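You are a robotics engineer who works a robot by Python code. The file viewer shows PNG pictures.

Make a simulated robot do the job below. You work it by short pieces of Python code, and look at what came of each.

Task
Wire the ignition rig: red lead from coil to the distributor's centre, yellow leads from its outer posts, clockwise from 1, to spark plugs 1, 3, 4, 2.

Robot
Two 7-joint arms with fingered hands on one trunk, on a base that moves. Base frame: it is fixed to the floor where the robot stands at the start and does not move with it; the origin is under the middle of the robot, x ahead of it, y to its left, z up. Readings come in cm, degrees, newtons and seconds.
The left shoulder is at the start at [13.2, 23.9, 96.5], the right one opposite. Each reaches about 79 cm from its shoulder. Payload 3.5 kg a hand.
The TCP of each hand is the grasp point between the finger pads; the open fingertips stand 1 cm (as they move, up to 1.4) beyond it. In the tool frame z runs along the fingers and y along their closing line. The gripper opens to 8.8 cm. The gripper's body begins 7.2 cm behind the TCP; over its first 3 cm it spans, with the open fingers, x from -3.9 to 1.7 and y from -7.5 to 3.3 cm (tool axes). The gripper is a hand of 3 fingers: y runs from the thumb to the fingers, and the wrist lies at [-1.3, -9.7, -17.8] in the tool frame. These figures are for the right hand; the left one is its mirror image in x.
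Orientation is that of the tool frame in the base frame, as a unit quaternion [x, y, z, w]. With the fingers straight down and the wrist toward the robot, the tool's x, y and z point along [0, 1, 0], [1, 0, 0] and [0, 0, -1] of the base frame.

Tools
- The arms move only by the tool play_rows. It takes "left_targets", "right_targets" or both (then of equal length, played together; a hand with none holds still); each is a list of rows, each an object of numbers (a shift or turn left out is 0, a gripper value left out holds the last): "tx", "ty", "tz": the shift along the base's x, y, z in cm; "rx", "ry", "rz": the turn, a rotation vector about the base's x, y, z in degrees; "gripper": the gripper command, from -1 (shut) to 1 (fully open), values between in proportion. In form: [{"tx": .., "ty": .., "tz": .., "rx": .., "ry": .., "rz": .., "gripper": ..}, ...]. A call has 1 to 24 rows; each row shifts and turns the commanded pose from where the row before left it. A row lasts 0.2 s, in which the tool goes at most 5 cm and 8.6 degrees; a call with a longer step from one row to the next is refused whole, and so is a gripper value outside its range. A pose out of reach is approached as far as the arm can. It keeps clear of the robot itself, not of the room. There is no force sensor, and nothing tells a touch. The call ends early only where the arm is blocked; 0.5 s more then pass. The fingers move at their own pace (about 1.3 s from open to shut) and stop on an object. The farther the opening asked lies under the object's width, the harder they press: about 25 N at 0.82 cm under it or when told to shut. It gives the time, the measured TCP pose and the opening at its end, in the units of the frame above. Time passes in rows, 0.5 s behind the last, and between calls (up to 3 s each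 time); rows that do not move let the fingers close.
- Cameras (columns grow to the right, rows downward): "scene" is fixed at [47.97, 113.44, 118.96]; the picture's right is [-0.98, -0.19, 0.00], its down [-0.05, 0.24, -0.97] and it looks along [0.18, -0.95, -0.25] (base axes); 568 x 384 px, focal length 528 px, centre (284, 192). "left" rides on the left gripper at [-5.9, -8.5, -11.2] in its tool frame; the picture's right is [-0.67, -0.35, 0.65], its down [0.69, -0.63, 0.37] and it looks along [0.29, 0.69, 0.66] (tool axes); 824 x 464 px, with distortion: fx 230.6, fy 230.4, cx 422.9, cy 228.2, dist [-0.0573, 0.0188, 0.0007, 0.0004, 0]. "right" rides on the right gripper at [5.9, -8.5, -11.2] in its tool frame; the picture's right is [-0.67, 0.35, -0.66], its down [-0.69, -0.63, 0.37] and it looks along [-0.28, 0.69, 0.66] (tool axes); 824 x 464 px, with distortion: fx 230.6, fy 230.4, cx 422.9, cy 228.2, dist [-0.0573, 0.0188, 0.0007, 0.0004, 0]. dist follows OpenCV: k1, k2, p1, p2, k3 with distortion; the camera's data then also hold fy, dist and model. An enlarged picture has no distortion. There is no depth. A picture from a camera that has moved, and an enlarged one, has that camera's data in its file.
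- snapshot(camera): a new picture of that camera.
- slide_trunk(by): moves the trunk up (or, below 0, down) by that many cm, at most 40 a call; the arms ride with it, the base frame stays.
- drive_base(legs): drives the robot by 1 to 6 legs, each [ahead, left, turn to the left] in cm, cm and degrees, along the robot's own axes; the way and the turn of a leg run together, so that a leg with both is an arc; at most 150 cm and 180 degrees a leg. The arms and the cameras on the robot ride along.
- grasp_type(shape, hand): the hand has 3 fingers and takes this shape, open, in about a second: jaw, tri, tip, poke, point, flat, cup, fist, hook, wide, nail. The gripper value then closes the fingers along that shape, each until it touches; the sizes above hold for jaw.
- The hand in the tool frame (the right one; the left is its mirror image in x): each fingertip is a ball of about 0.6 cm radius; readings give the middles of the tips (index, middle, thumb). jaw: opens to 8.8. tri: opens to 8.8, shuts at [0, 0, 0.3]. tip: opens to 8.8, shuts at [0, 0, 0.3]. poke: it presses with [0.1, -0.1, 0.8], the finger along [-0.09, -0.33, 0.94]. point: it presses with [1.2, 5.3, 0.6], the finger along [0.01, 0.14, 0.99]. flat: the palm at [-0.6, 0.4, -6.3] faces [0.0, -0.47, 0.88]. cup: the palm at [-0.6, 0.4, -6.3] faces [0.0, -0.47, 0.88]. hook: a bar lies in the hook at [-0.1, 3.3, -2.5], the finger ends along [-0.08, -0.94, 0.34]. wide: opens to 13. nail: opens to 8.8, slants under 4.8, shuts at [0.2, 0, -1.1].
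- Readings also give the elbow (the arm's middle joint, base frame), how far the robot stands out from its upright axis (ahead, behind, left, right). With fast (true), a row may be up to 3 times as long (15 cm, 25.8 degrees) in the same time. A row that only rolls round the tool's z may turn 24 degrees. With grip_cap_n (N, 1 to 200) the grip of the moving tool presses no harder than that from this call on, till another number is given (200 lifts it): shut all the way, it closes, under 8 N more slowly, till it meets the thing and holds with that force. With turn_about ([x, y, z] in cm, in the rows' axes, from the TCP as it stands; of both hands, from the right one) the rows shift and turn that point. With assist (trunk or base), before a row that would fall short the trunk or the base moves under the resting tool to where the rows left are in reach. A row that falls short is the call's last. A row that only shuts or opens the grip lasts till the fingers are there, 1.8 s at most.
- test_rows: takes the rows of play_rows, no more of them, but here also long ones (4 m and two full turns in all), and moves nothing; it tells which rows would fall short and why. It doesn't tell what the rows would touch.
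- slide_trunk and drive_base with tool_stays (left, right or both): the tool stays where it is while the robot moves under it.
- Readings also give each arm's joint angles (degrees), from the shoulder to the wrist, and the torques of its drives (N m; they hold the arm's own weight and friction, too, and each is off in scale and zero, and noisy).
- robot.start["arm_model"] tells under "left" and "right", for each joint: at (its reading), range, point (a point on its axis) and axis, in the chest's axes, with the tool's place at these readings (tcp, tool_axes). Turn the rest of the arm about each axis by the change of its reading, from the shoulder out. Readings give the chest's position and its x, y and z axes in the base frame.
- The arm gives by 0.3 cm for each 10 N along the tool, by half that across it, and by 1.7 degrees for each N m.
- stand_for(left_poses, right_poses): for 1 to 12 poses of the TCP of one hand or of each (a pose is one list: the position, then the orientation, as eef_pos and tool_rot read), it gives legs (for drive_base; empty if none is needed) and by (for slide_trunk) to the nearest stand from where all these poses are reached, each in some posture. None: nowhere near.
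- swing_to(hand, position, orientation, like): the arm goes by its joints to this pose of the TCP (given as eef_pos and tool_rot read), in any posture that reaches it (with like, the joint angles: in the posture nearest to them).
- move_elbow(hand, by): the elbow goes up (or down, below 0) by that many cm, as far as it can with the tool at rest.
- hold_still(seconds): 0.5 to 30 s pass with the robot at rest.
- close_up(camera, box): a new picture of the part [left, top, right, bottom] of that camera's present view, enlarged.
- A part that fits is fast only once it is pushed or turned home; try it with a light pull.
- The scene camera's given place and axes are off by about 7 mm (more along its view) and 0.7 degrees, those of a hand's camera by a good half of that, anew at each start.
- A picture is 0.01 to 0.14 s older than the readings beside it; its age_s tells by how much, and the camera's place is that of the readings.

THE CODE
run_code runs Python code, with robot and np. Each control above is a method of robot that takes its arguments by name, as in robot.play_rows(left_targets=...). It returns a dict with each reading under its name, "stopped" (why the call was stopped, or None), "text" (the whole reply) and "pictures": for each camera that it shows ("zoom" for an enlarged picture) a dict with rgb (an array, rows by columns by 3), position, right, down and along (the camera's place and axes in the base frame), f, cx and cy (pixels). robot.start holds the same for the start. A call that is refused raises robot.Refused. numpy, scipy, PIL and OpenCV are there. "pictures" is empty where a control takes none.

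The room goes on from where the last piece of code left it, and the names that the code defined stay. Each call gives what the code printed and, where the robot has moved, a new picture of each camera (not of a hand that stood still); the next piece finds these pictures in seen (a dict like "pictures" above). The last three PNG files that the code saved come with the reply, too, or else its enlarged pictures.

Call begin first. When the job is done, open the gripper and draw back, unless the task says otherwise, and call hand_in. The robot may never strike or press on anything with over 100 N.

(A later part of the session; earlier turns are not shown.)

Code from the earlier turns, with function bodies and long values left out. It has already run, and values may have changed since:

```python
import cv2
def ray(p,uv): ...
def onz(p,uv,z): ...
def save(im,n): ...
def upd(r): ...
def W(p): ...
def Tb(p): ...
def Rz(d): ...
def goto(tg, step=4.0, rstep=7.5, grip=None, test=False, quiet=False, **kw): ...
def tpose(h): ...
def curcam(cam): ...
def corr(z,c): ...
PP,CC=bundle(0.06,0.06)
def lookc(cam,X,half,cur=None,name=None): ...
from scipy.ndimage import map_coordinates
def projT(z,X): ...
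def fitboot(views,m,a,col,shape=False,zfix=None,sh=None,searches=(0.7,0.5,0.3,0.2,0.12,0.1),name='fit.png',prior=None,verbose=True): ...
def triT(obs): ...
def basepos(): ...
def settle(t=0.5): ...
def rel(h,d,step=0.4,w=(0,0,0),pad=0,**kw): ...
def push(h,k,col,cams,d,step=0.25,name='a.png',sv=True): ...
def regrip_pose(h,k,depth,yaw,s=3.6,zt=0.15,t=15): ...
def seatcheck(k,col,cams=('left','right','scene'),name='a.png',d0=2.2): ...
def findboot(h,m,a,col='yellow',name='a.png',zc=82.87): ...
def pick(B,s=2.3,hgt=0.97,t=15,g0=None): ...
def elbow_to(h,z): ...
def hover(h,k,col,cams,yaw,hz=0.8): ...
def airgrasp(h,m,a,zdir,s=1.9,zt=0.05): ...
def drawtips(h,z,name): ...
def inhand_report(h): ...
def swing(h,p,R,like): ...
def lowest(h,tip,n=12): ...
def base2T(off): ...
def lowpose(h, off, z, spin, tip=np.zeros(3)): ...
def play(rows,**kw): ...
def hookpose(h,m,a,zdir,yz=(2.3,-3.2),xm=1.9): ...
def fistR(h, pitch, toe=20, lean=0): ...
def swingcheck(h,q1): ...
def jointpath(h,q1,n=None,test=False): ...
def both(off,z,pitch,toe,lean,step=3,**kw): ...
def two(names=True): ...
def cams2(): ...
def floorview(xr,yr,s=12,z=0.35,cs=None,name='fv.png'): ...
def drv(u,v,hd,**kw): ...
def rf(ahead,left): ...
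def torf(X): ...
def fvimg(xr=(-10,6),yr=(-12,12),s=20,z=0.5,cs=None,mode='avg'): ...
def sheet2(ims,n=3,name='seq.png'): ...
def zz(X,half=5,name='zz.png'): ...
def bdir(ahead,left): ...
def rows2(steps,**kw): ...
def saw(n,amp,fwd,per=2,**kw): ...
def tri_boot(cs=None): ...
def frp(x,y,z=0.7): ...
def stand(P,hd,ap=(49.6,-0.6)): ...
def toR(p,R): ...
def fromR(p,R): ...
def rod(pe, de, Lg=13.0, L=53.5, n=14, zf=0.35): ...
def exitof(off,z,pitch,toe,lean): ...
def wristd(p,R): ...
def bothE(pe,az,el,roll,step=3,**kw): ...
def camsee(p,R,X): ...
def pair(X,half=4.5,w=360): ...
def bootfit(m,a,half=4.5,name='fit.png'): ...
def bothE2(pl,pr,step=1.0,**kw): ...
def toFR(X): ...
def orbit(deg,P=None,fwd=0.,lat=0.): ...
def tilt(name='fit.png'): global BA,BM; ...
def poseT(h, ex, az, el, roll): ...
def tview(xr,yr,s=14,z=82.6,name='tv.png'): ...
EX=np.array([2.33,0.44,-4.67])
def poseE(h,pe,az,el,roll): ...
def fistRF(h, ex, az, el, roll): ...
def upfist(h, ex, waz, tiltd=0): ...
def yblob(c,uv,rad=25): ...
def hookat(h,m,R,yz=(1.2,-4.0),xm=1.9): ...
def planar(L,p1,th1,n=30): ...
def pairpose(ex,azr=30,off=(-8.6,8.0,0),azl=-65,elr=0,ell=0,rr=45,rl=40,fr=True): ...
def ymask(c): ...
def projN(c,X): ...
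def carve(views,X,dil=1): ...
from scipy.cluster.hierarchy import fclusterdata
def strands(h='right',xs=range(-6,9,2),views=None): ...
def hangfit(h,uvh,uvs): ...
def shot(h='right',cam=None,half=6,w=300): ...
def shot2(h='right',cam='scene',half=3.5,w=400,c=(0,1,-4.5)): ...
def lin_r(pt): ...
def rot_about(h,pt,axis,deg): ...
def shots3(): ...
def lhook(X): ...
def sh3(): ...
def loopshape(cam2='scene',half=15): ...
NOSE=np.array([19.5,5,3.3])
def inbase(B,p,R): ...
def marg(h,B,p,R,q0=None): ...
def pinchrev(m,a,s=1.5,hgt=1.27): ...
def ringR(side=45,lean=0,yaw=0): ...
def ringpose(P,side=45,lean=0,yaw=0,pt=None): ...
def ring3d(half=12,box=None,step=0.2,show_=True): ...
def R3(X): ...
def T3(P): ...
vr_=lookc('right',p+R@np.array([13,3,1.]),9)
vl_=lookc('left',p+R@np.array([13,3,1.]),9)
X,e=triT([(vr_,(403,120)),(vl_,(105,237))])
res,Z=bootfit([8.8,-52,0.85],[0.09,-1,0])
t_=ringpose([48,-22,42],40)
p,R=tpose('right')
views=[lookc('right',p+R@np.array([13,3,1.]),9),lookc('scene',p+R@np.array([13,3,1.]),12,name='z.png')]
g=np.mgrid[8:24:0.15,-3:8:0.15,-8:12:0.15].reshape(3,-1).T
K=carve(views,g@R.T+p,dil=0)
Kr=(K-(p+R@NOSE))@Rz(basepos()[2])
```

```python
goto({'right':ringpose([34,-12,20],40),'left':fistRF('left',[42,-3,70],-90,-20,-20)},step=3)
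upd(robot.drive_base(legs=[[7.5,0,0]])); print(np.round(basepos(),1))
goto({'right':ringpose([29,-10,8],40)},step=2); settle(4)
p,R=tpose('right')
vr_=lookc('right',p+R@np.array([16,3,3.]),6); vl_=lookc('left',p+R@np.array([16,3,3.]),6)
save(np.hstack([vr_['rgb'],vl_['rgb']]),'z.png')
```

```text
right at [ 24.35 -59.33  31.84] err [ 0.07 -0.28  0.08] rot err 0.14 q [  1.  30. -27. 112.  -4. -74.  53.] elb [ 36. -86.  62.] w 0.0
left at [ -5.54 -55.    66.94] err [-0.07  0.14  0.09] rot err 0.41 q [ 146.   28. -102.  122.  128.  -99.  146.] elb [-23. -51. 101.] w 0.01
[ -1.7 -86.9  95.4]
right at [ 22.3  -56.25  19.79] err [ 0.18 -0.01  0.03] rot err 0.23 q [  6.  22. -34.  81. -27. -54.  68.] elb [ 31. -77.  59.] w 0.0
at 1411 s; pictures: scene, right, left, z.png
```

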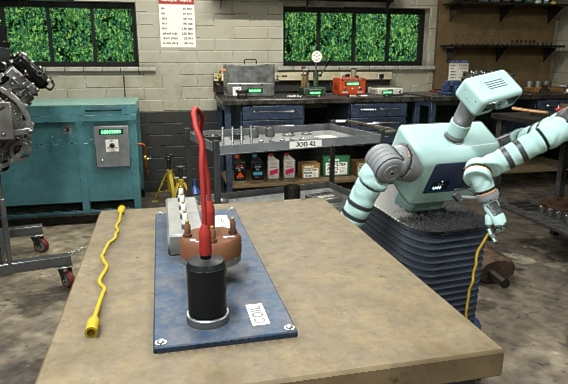

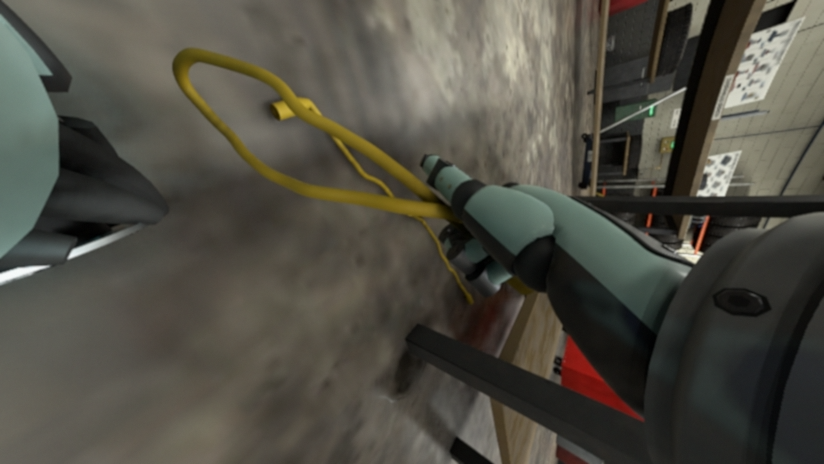

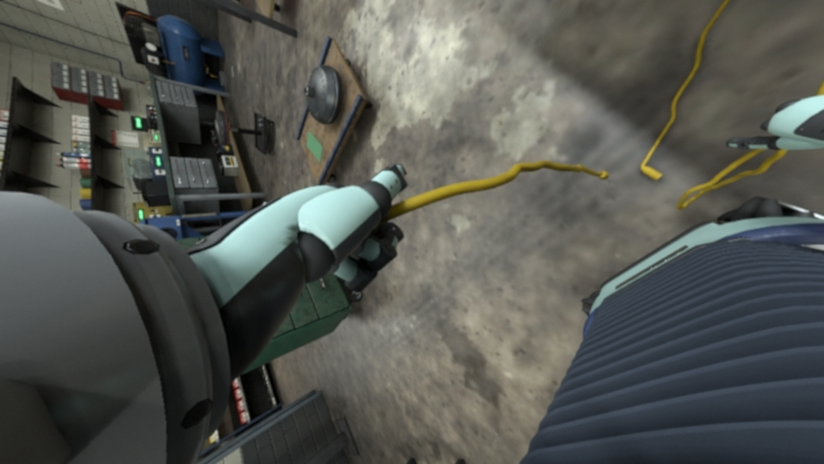

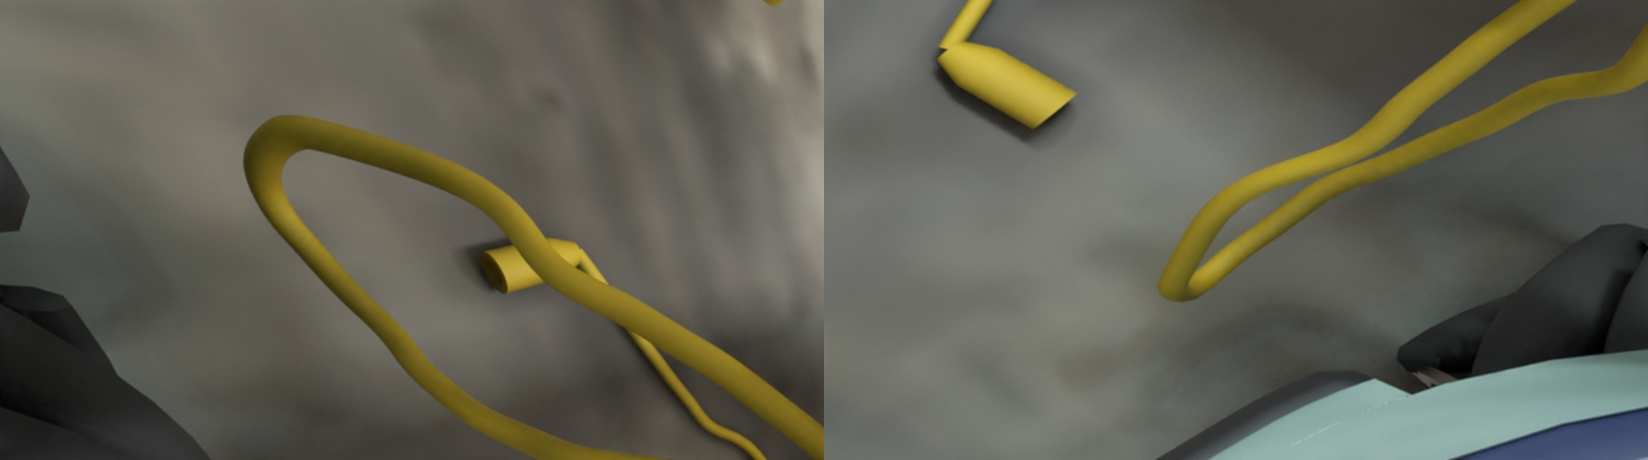

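```python
def centerline(v,pts,n=60,hw=22):
    pts=np.array(pts,float); d=np.r_[0,np.cumsum(np.linalg.norm(np.diff(pts,axis=0),axis=1))]; t=np.linspace(0,d[-1],n)
    P=np.c_[np.interp(t,d,pts[:,0]),np.interp(t,d,pts[:,1])]; T=np.gradient(P,axis=0); T/=np.linalg.norm(T,axis=1)[:,None]; N=np.c_[-T[:,1],T[:,0]]
    im=v['rgb'].astype(float); sc_=(im[...,0]+im[...,1])/2-im[...,2]*1.4; out=[]; wd=[]
    s=np.arange(-hw,hw+.1,0.5)
    for p_,n_ in zip(P,N):
        q=p_+s[:,None]*n_; f=map_coordinates(sc_,[q[:,1],q[:,0]],order=1)>15; i=len(s)//2
        if not f[i]: continue
        a=i;b=i
        while a>0 and f[a-1]: a-=1
        while b<len(s)-1 and f[b+1]: b+=1
        if a>0 and b<len(s)-1: out.append(p_+n_*(s[a]+s[b])/2); wd.append(s[b]-s[a])
    return np.array(out),np.array(wd)
cr_,wr_=centerline(vr_,[(266,165),(272,198),(300,238),(340,283),(385,327),(420,372),(470,412),(530,445)],16,30)
cl_,wl_=centerline(vl_,[(372,284),(395,262),(440,230),(490,192),(560,165),(640,132),(720,95)],120)
for u_,w_ in zip(cr_,wr_):
    best=min(((triT([(vr_,u_),(vl_,v_)])) for v_ in cl_),key=lambda t:t[1].sum())
    o,dv=ray(vr_,u_); dep=(W(best[0])-vr_['position'])@vr_['along']
    print(u_.round(),R3(best[0]).round(2),best[1].round(2),'width cm %.2f'%(w_*dep/vr_['f']))
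print(R3(p+R@NOSE))
```

```text
[265. 165.] [ 26.7  -11.82   8.19] [0.28 0.28] width cm 1.05
[268. 192.] [ 26.63 -11.95   6.97] [0.15 0.15] width cm 0.79
[281. 215.] [ 26.65 -12.19   6.24] [0.01 0.01] width cm 0.73
[298. 235.] [ 26.72 -12.72   6.2 ] [0. 0.] width cm 0.71
[316. 255.] [ 26.79 -13.25   6.28] [0.01 0.01] width cm 0.70
[333. 275.] [ 26.83 -13.84   6.47] [0.01 0.01] width cm 0.68
[351. 294.] [ 26.89 -14.42   6.68] [0.02 0.02] width cm 0.67
[370. 312.] [ 26.97 -15.05   7.01] [0.01 0.01] width cm 0.67
[389. 330.] [ 27.02 -15.65   7.36] [0. 0.] width cm 0.68
[406. 351.] [ 26.92 -16.35   7.97] [0.02 0.02] width cm 0.73
[422. 371.] [ 26.78 -16.99   8.75] [0. 0.] width cm 0.70
[442. 388.] [ 26.74 -17.58   9.52] [0.01 0.01] width cm 0.69
[462. 405.] [ 26.69 -18.15  10.45] [0. 0.] width cm 0.69
[484. 419.] [ 26.65 -18.65  11.53] [0.01 0.01] width cm 0.69
[508. 431.] [ 26.72 -19.05  12.43] [0.01 0.01] width cm 0.69
[532. 441.] [ 26.78 -19.43  13.4 ] [0. 0.] width cm 0.70
[ 29.02 -10.22   8.03]
at 1411 s; pictures: none, as the robot has not moved
```

```python
CP=(T3([26.82,-13.7,6.42])-p)@R; print(CP)
res,Z=bootfit([8.98,-52.17,0.9],[0.128,-0.991,0]); BM,BA=res; print('mouth',R3(BM),'neck',R3(BM-4.23*BA))
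mR=R3(BM)
t_=ringpose([mR[0]-2.2,mR[1],2.0],52,pt=CP); goto({'right':t_},test=True)
goto({'right':t_},step=1.5); settle(1.5)
p,R=tpose('right')
vr_=lookc('right',p+R@CP,5); vl_=lookc('left',p+R@CP,5)
save(np.hstack([vr_['rgb'],vl_['rgb']]),'z.png')
print(projT(vr_,(p+R@CP)[None]),projT(vl_,(p+R@CP)[None]))
```

```text
[17.42  2.86  6.56]
mouth [  9.03 -52.17   1.18] axis [0.129, -0.991, 0.016] n [76, 56] med 0.009 sd [0.003, 0.006, 0.028, 0.002, 0.01] 
mouth [ 33.61 -14.     1.18] neck [ 37.83 -13.85   1.12]
every row is in reach
right fingertips at the last pose, as now bent (base frame): [[41.0, -37.6, 17.3], [42.1, -36.9, 17.9], [36.4, -36.8, 14.0]]
right at [ 24.38 -51.64  12.25] err [-0.31 -0.26 -0.09] rot err 0.08 q [ 21.  22. -34.  50. -38. -22.  77.] elb [ 30. -69.  57.] w 0.0
[[377.08 218.46]] [[409.52 228.82]]
at 1420 s; pictures: scene, right, fit.png, z.png
```

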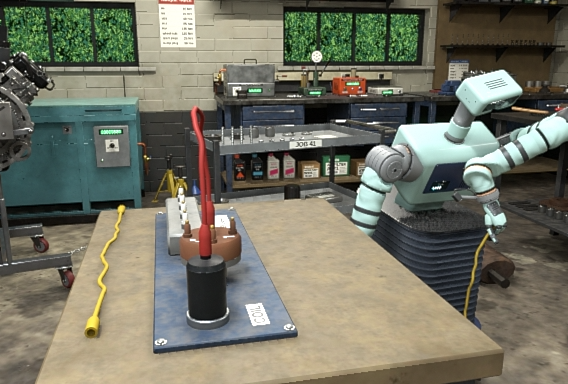

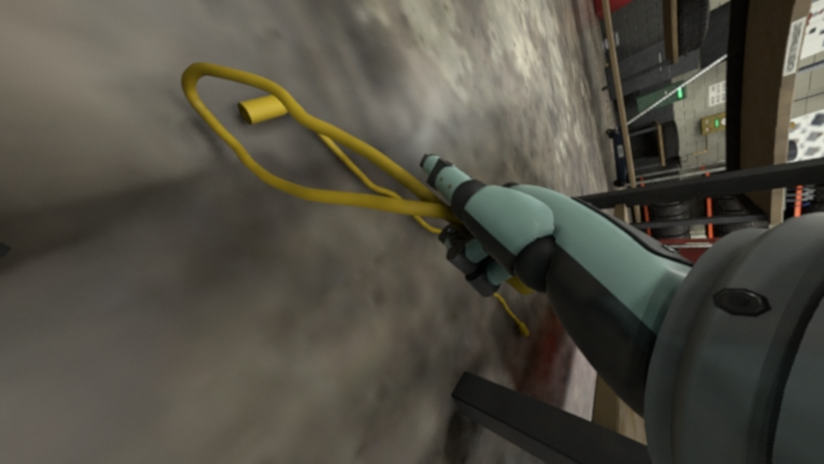

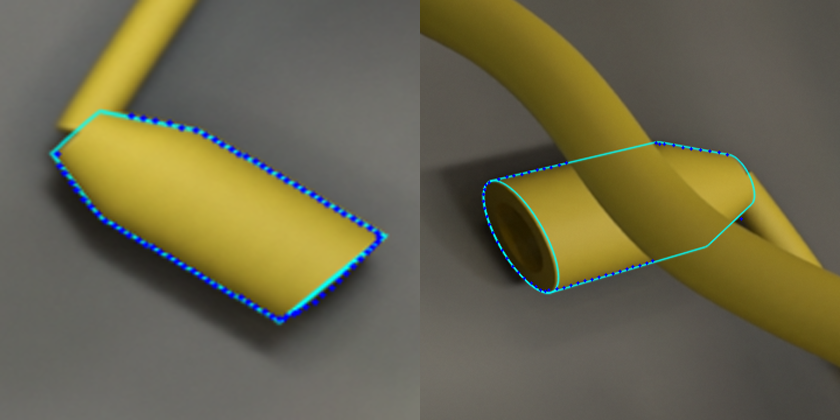

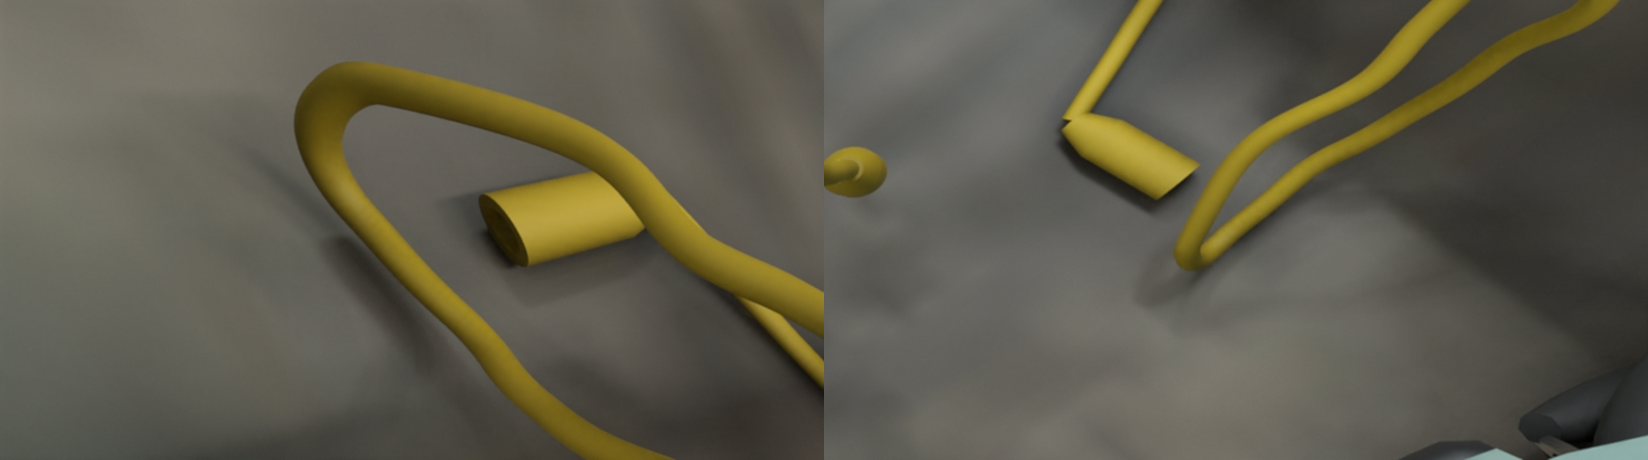

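```python
def strand3d(vr,vl,pr,pl,n=8):
    cr_,wr_=centerline(vr,pr,n,30); cl_,wl_=centerline(vl,pl,100,20)
    out=[]
    for u_ in cr_:
        best=min(((triT([(vr,u_),(vl,v_)])) for v_ in cl_),key=lambda t:t[1].sum()); out.append(R3(best[0]))
    return np.array(out)
print(strand3d(vr_,vl_,[(335,190),(365,228),(400,268),(440,305),(480,345)],[(385,252),(420,225),(460,192),(500,162),(560,133)]).round(2))
def mvR(d,step=0.5,**kw): return rel('right',Rz(basepos()[2])@np.array(d,float),step=step,**kw)
def mvL(d,step=0.5,**kw): return rel('left',Rz(basepos()[2])@np.array(d,float),step=step,**kw)
def ringpx():
    p,R=tpose('right'); v=lookc('right',p+R@CP,5); c,w=centerline(v,[(345,200),(365,228),(400,268),(440,305)],6,45)
    m=ymask(v); m[:, 450:]=False; m[200:]=False; ys,xs=np.nonzero(m)
    return v,(c.mean(0).round(1) if len(c) else None),np.array([xs.mean(),ys.mean()]).round(1)
for k in range(7):
    v,c1,c2=ringpx(); p,R=tpose('right'); print(R3(p+R@CP).round(2),c1,c2)
    if k<6: mvR([0,0,-0.33]); settle(0.5)
save(np.hstack([v['rgb'],lookc('left',p+R@CP,5)['rgb']]),'z.png')
```

```text
[[ 31.04 -12.8    1.56]
 [ 31.08 -13.26   1.42]
 [ 31.14 -13.72   1.33]
 [ 31.17 -14.27   1.41]
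 [ 31.2  -14.87   1.57]
 [ 31.26 -15.42   1.68]
 [ 31.33 -16.01   1.87]
 [ 31.33 -16.66   2.18]]
[ 31.17 -13.66   1.9 ] [394.3 250.9] [357.1 113.9]
[ 31.25 -13.85   1.59] [395.1 250.1] [356.1 110.7]
[ 31.31 -13.75   1.25] [395.8 249.5] [361.  116.2]
[ 31.18 -13.79   1.  ] [398.6 247. ] [356.  102.8]
[ 31.38 -13.75   0.56] [399.6 246.1] [349.4  88.6]
[ 31.44 -13.79   0.23] [399.2 246.6] [347.5  79.4]
[ 31.39 -13.84   0.09] [397.5 248.3] [342.5  70.8]
at 1427 s; pictures: scene, right, z.png
```

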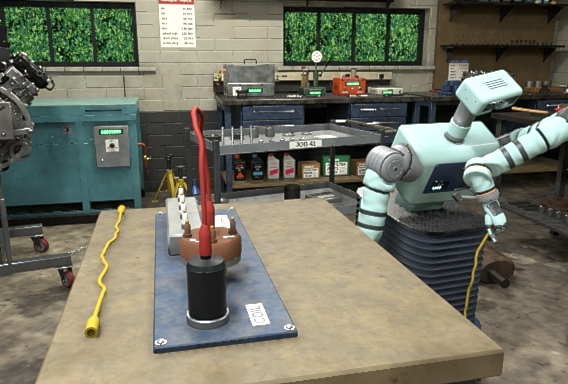

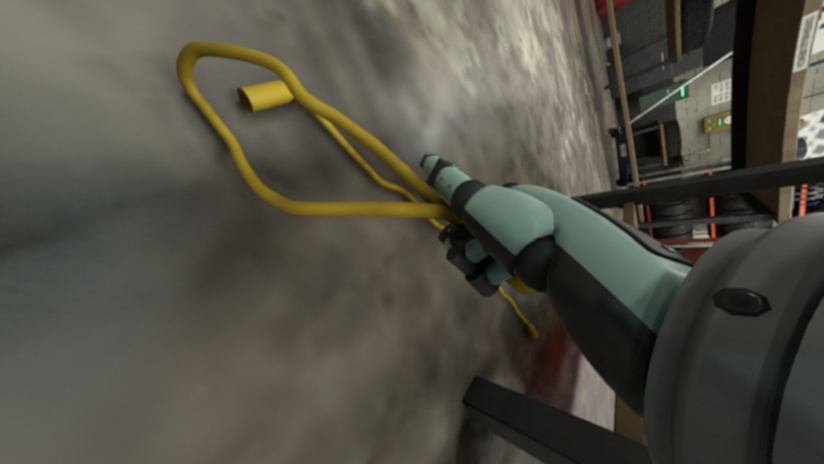

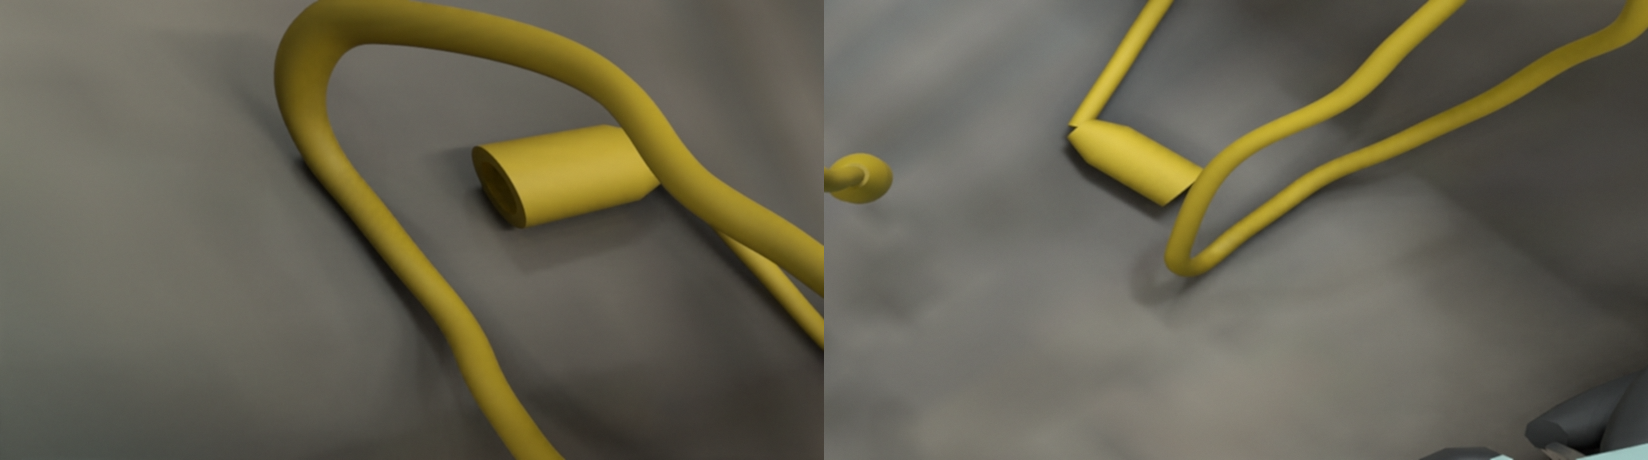

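```python
mvR([0,0,0.5])
def stampL():
    c=corr(curcam('left'),CC['left']); pl,Rl=tpose('left'); ex=pl+Rl@(EX*[-1,1,1])
    g=ex+Rz(basepos()[2])@np.array([0,-6,-55.]); v=lookc('left',g,5)
    return v,g,ex
v,g,ex=stampL(); save(v['rgb'],'z.png'); print(R3(ex),R3(g),projT(v,g[None]),v['f'],R3(Tb(v['position'])))
```

```text
[41.87 -2.75 70.12] [41.87 -8.75 15.12] [[394.19 232.24]] 1291.5 [35.52 -9.81 77.32]
at 1428 s; pictures: scene, right, z.png
```

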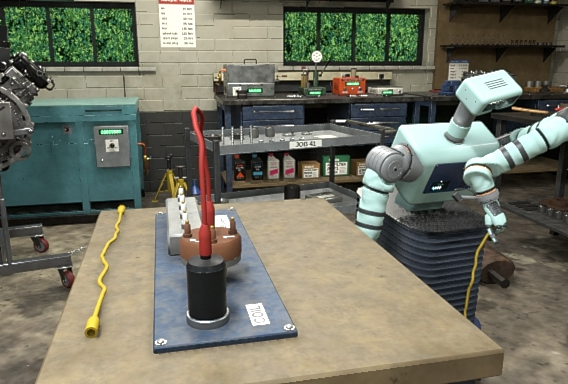

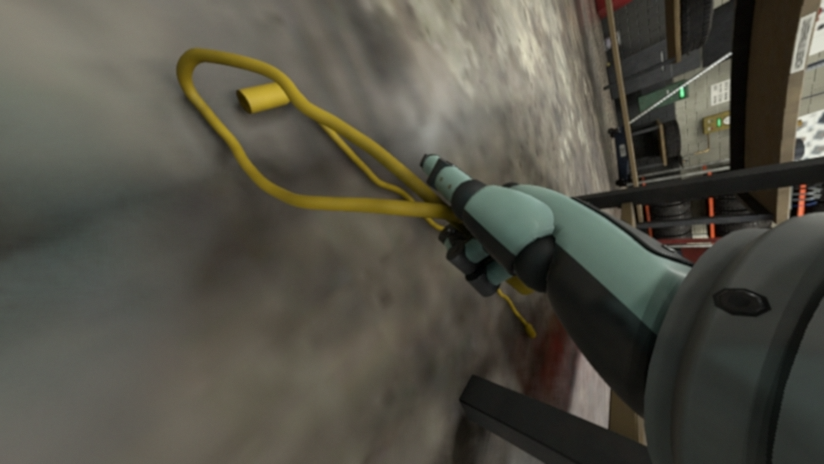

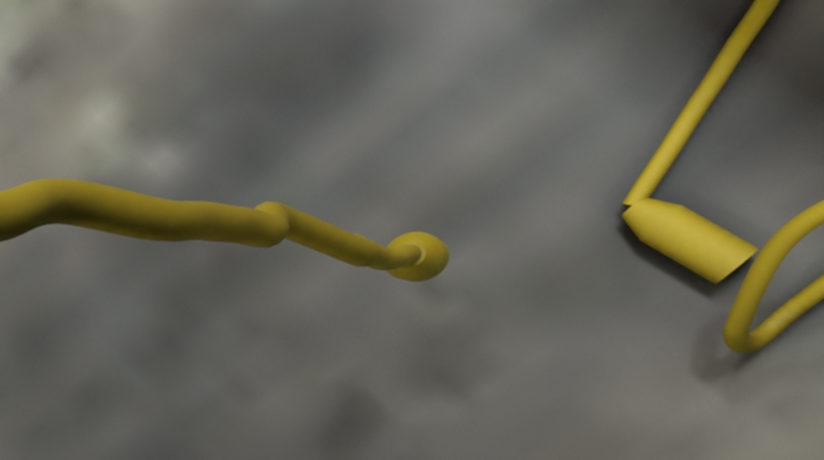

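```python
for z in [14,17,20]: 
    X=onz(v,(420,256),z); print(z,R3(Tb(X)).round(2),'dia %.2f'%(49*((X-v['position'])@v['along'])/v['f']))
TGT=np.array([38.6,-15.5])
X=R3(Tb(onz(v,(420,256),17)))
mvL([TGT[0]-X[0]+1.5,TGT[1]-X[1],-7],step=0.45); settle(10)
def work(half=5,c=None,name='z.png'):
    c=T3([36.5,-14.5,1.5] if c is None else c); a=lookc('right',c,half); b=lookc('left',c,half)
    save(np.hstack([a['rgb'],b['rgb']]),name); return a,b
vr_,vl_=work(7,[37,-14.5,3])
```

```text
14 [40.74 -8.58 14.  ] dia 1.83
17 [40.49 -8.64 17.  ] dia 1.74
20 [40.25 -8.7  20.  ] dia 1.66
at 1443 s; pictures: scene, left, z.png
```

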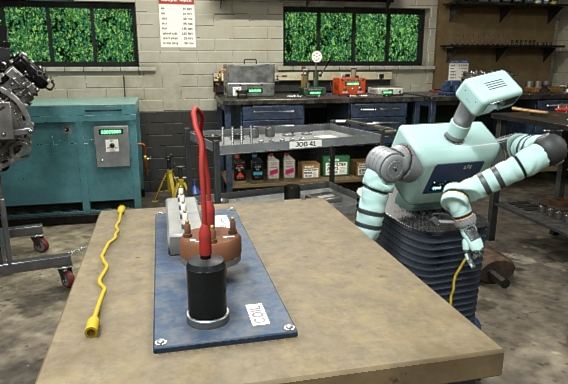

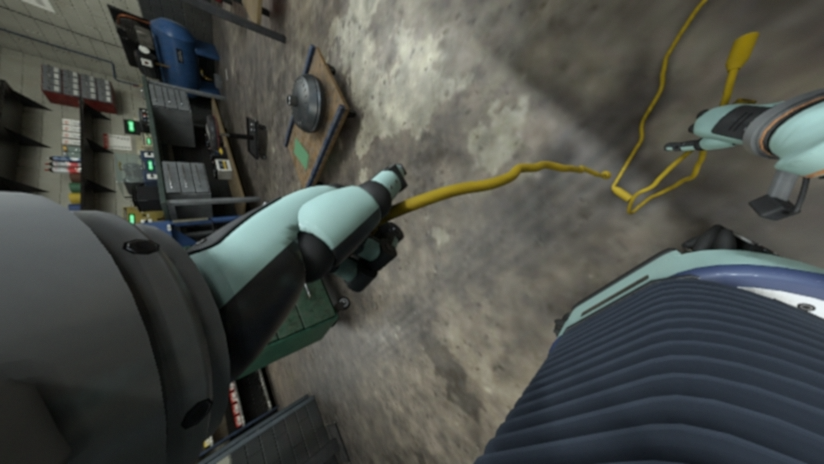

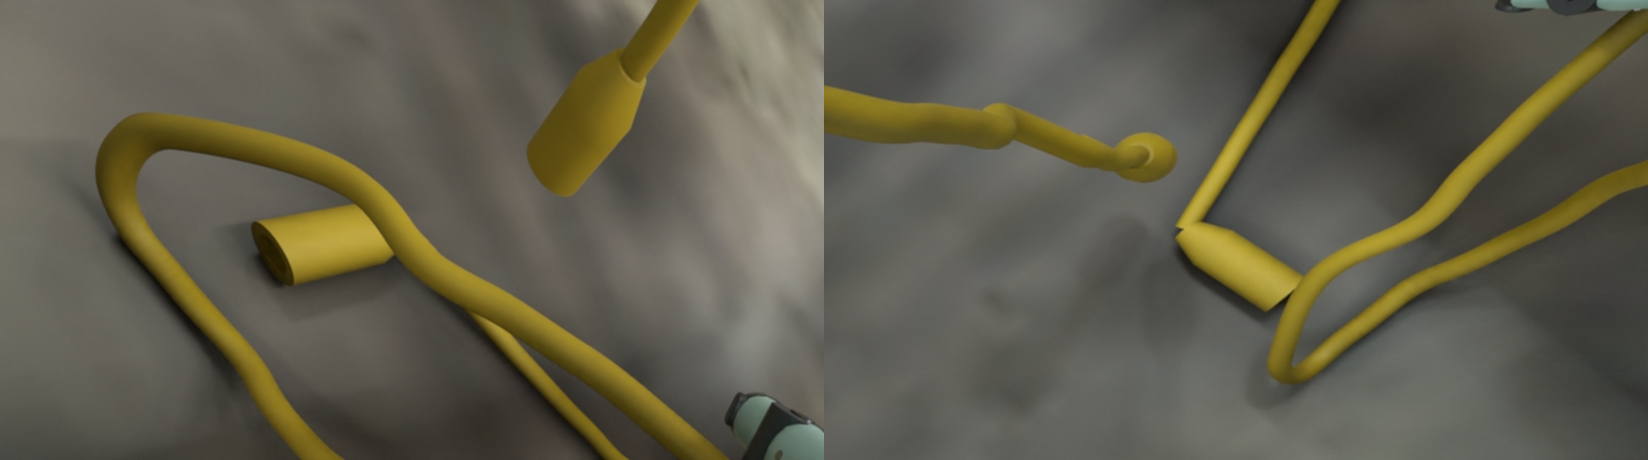

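```python
X,e=triT([(vr_,(628,68)),(vl_,(316,156))]); print('stamp neck',R3(X).round(2),e)
SM,SA=fitboot([vr_],X-[0,0,4.23],np.array([0,0,-1.]),'y',searches=(0.7,0.5,0.3,0.2,0.12),name='fit.png'); print('stamp mouth (right only)',R3(SM).round(2))
X2,e=triT([(vr_,(552,170)),(vl_,(326,158))]); print('stamp mouth tri',R3(X2).round(2),e)
for uv in [(365,222),(385,190),(405,157),(440,100)]: print(R3(Tb(onz(vl_,uv,1.0))).round(2))
```

```text
stamp neck [ 40.34 -15.12  10.52] [0.07 0.07]
mouth [  9.36 -45.13   6.14] axis [0.025, -0.04, -0.999] n [82] med 0.007 sd [0.017, 0.027, 0.037, 0.011, 0.007] 
stamp mouth (right only) [ 40.59 -14.99   6.14]
stamp mouth tri [ 40.42 -15.16   6.24] [0.07 0.07]
[ 38.09 -14.08   1.  ]
[ 38.52 -15.35   1.  ]
[ 38.97 -16.62   1.  ]
[ 39.71 -18.76   1.  ]
at 1443 s; pictures: fit.png
```

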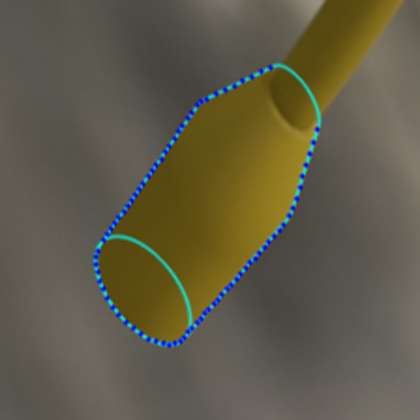

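```python
mvL([-1.84,-0.34,-3.9],step=0.25)
mvR([1.7,0,0],step=0.3); settle(8)
vr_,vl_=work(4.5,[36,-14.5,2])
```

```text
at 1457 s; pictures: scene, right, left, z.png
```

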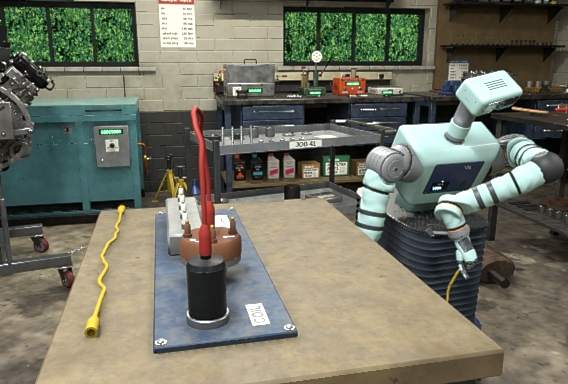

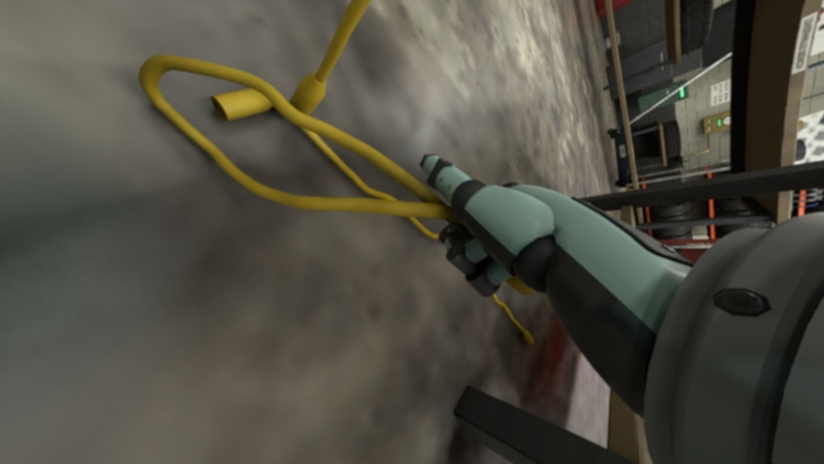

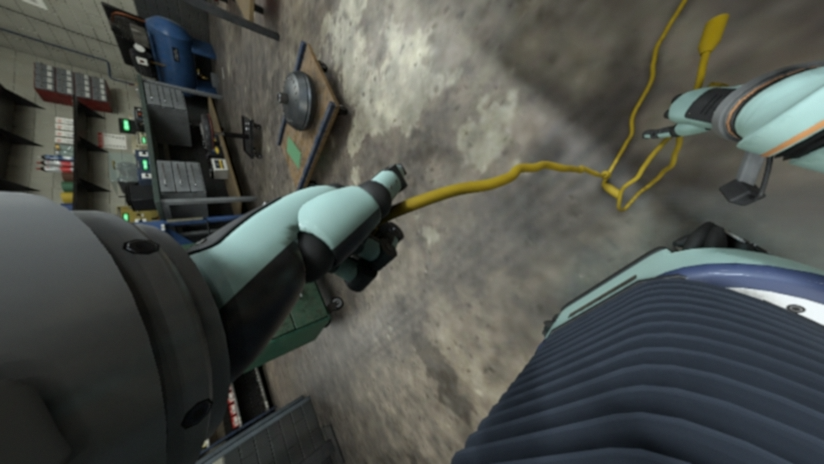

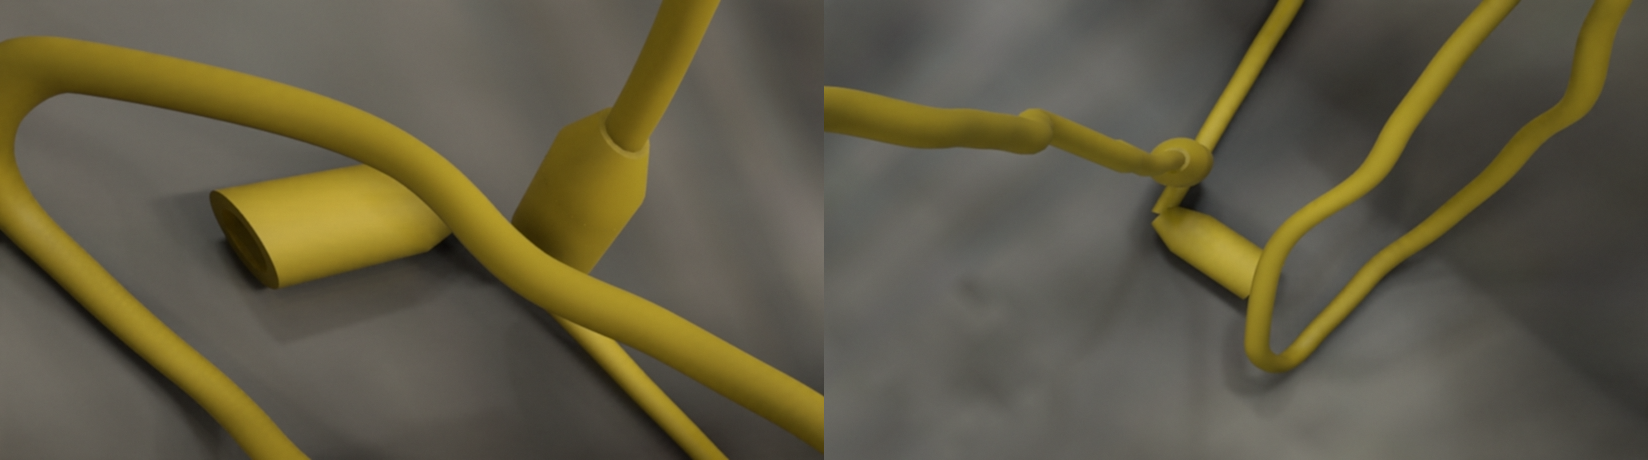

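```python
mvR([-1.0,0,1.6],step=0.4); mvL([0,0,1.5],step=0.3)
r=upd(robot.drive_base(legs=[[-5,0,0]],tool_stays='both')); print(np.round(basepos(),1),r['stopped'])
mR=R3(BM); print('mouth',mR)
t_=ringpose([mR[0]-1.2,mR[1]+0.2,2.2],51,lean=13,pt=CP); goto({'right':t_},test=True)
goto({'right':t_},step=0.8,rstep=3); settle(6)
vr_,vl_=work(5,[mR[0]+1.5,mR[1]-0.5,2])
```

```text
[ -1.3 -91.5  95.4] None
mouth [ 38.18 -13.95   1.18]
every row is in reach
right fingertips at the last pose, as now bent (base frame): [[42.1, -40.1, 17.9], [43.2, -39.5, 18.6], [37.2, -38.6, 15.3]]
right at [ 24.37 -53.    12.73] err [-0.08 -0.16 -0.15] rot err 0.25 q [ 23.  18. -29.  42. -87. -25. 122.] elb [ 28. -74.  57.] w 0.0
at 1469 s; pictures: scene, right, left, z.png
```

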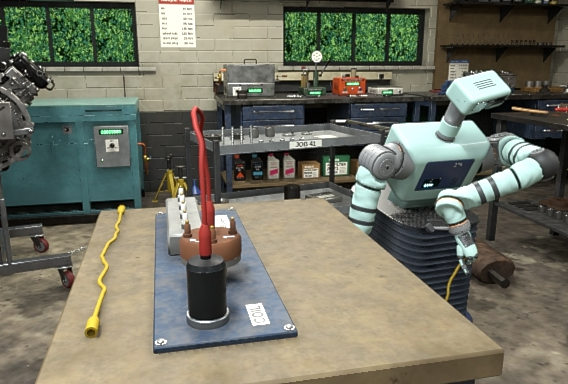

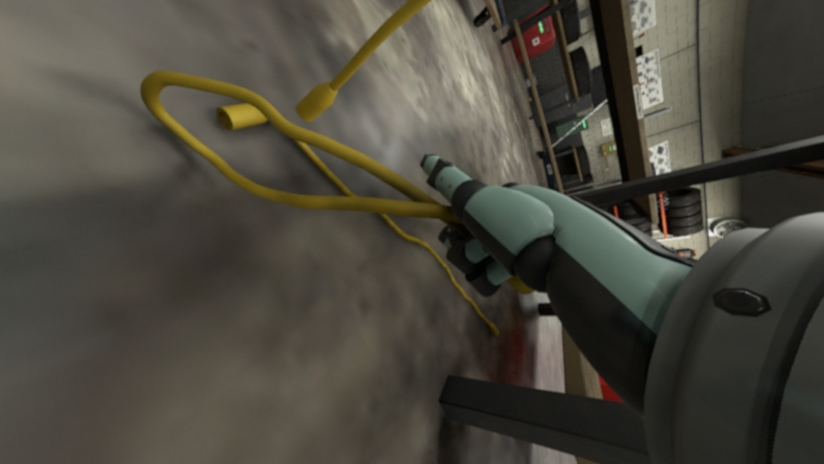

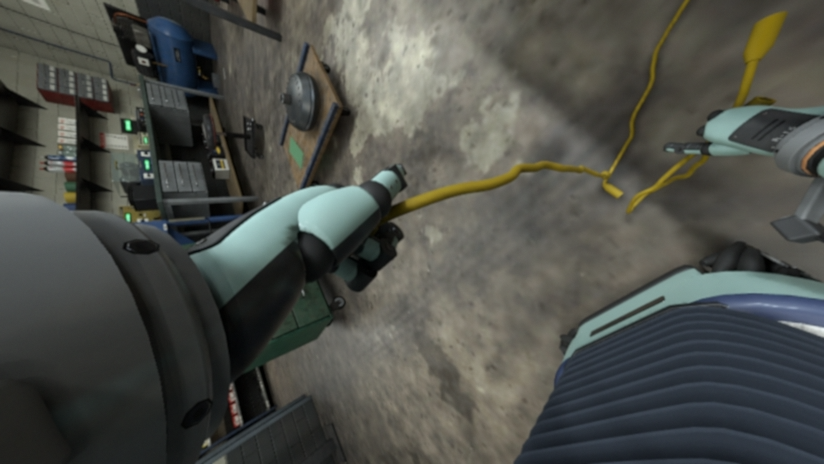

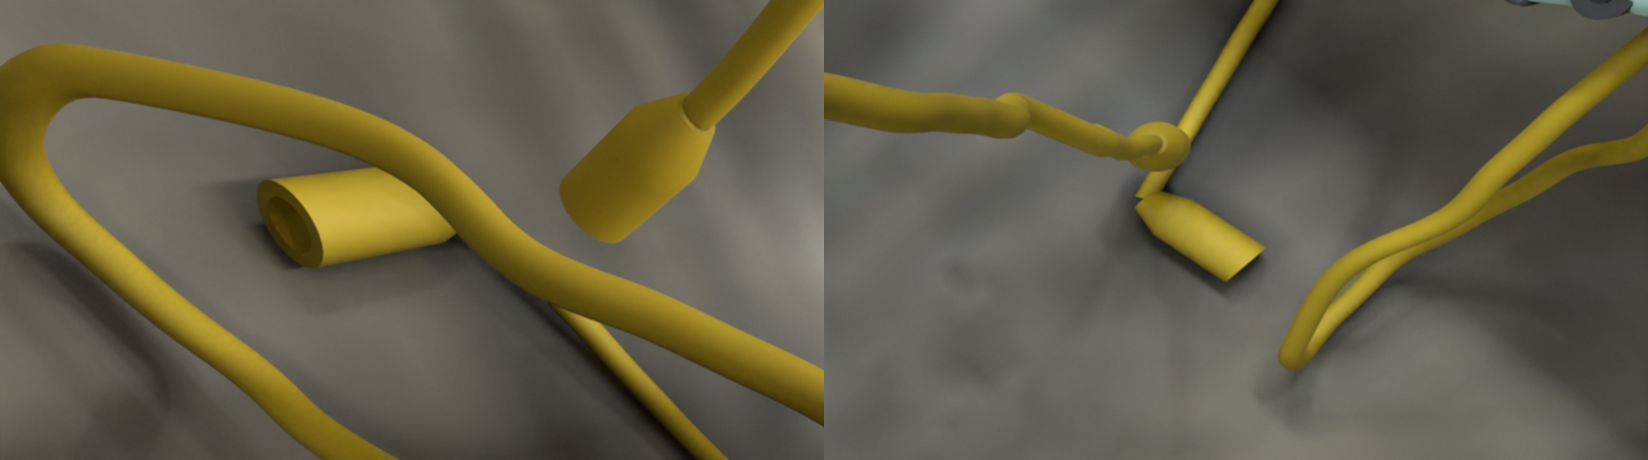

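```python
for uv in [(490,338),(520,305),(560,268)]:
    print(uv,R3(Tb(onz(vl_,uv,1.5))).round(2))
print(strand3d(vr_,vl_,[(45,205),(90,245),(140,290),(190,330)],[(480,352),(495,330),(520,303),(560,268),(600,245)],6).round(2))
p,R=tpose('right'); print(R3(p+R@CP))
X2,e=triT([(vr_,(590,210)),(vl_,(336,148))]); print('stamp mouth tri',R3(X2).round(2),e)
for uv in [(322,192),(372,118),(400,75)]: print(R3(Tb(onz(vl_,uv,1.0))).round(2))
```

```text
(490, 338) [ 34.8 -13.4   1.5]
(520, 305) [ 35.08 -14.8    1.5 ]
(560, 268) [ 35.27 -16.42   1.5 ]
[[ 34.63 -14.34   2.72]
 [ 34.75 -14.45   2.21]
 [ 34.88 -14.58   1.82]
 [ 35.   -14.74   1.43]
 [ 35.11 -15.05   1.27]
 [ 35.19 -15.6    1.44]]
[ 36.81 -13.62   2.14]
stamp mouth tri [ 43.22 -15.52   3.73] [0.09 0.09]
[ 42.59 -14.07   1.  ]
[ 43.43 -17.01   1.  ]
[ 43.92 -18.63   1.  ]
at 1469 s; pictures: none, as the robot has not moved
```

```python
mvL([-0.2,0,-1.2],step=0.15)
mvR([2.5,0,0],step=0.35); mvR([0,0,-0.85],step=0.3); settle(4)
ims=[]
def wk(half=4,c=None):
    c=T3([mR[0]+1.8,mR[1]-0.6,1.5] if c is None else c); a=lookc('right',c,half); b=lookc('left',c,half)
    ims.append(cv2.resize(np.hstack([a['rgb'][:,60:760],b['rgb'][:,200:640]]),None,fx=0.7,fy=0.7,interpolation=cv2.INTER_AREA)); return a,b
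wk()
mvL([0,0,-1.4],step=0.15); settle(0.5); wk()
mvL([0,0,-1.0],step=0.15); settle(0.5); vr_,vl_=wk()
sheet2(ims,1)
```

```text
at 1484 s; pictures: scene, right, left, seq.png
```

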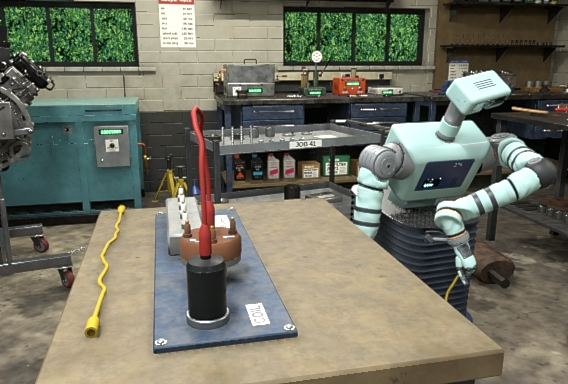

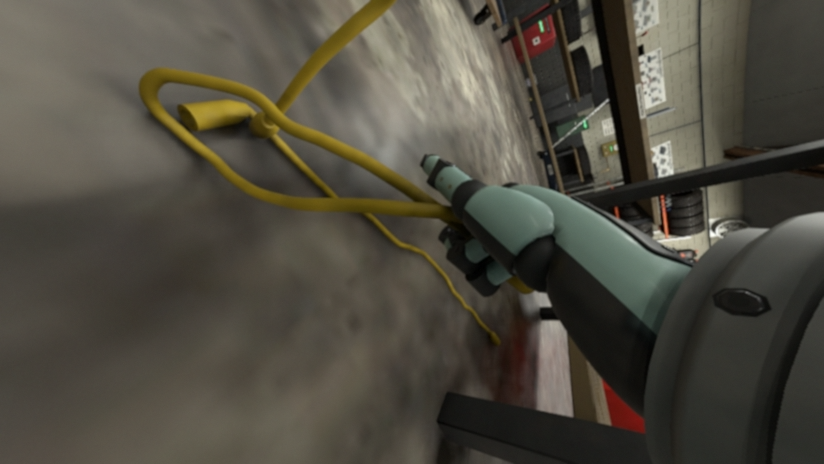

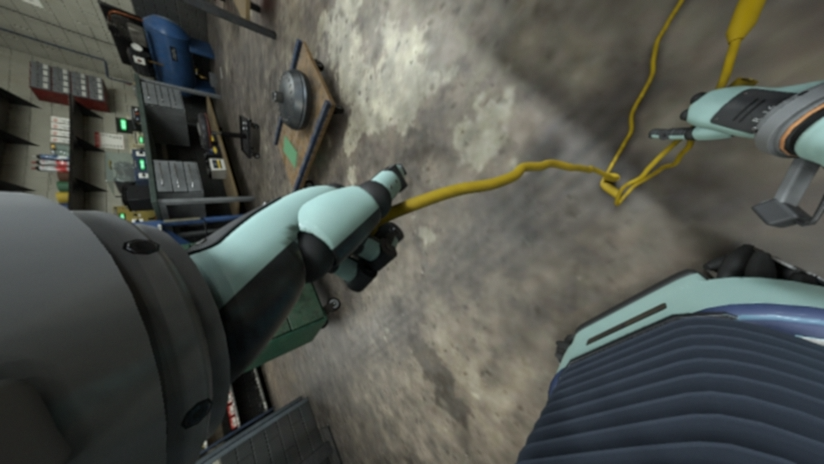

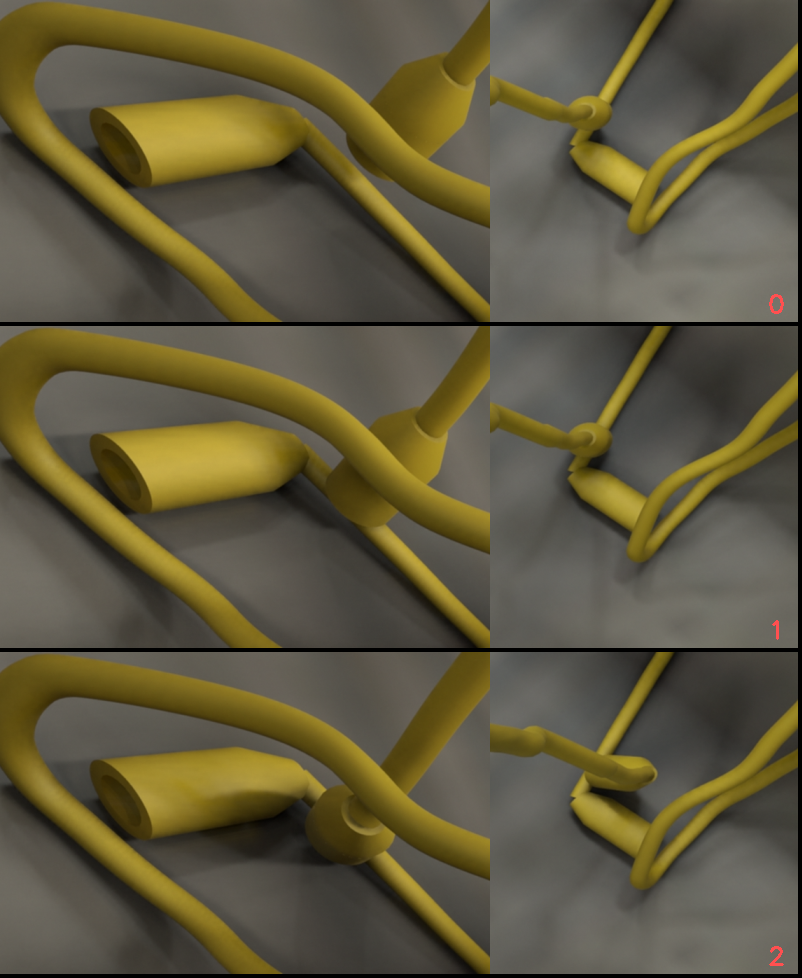

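```python
mvL([0,0,3.2],step=0.3); mvL([3.25,1.1,0],step=0.2); settle(10)
ims=[]; vr_,vl_=wk(4.5,[43,-14.5,2]); save(np.hstack([vr_['rgb'],vl_['rgb']]),'z.png')
```

```text
at 1501 s; pictures: scene, left, z.png
```

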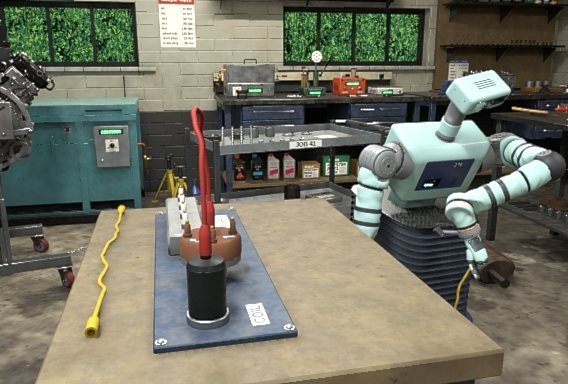

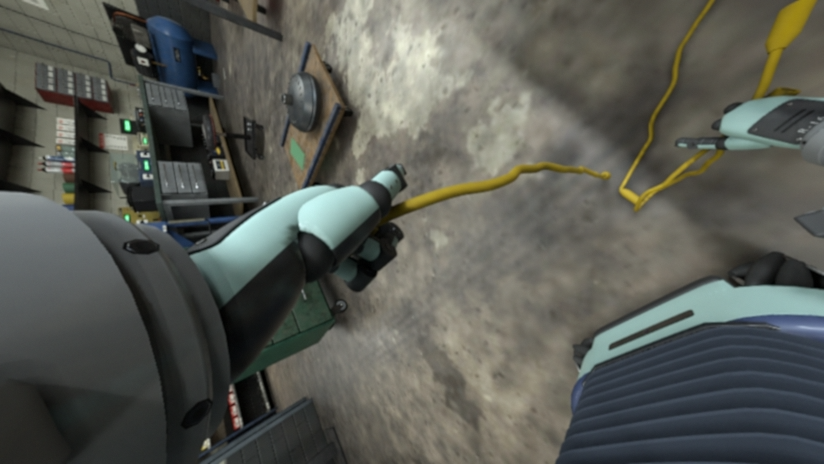

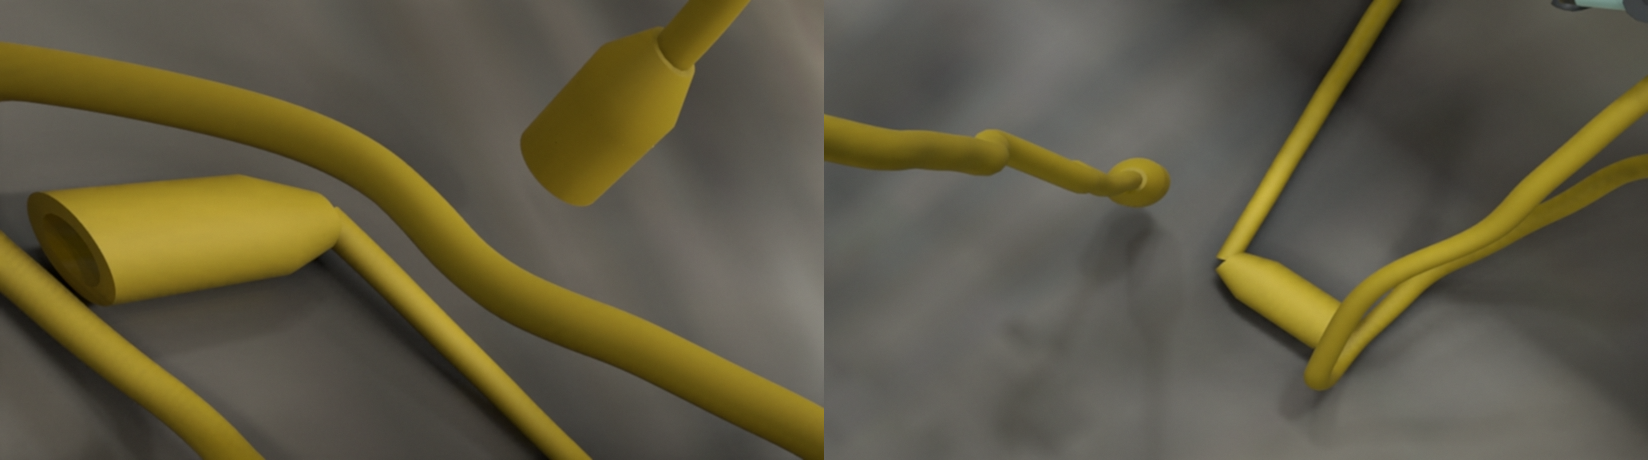

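```python
X2,e=triT([(vr_,(555,170)),(vl_,(318,183))]); print('stamp mouth tri',R3(X2).round(2),e)
s0=R3(X2); mm=np.array([0.957,0.29,0])
mvL([46.25-s0[0],-14.4-s0[1],0.3-s0[2]-0.35],step=0.2); settle(0.5)
ims=[]; wk(4.5,[42.5,-14.5,2])
mvL(-mm*3.2+[0,0,-0.2],step=0.3); settle(1); wk(4.5,[42.5,-14.5,2])
mvL(-mm*1.6+[0,0,-1.0],step=0.25); settle(1); wk(4.5,[42.5,-14.5,2])
sheet2(ims,1)
```

```text
stamp mouth tri [ 46.04 -14.41   3.43] [0.04 0.04]
at 1513 s; pictures: scene, left, seq.png
```

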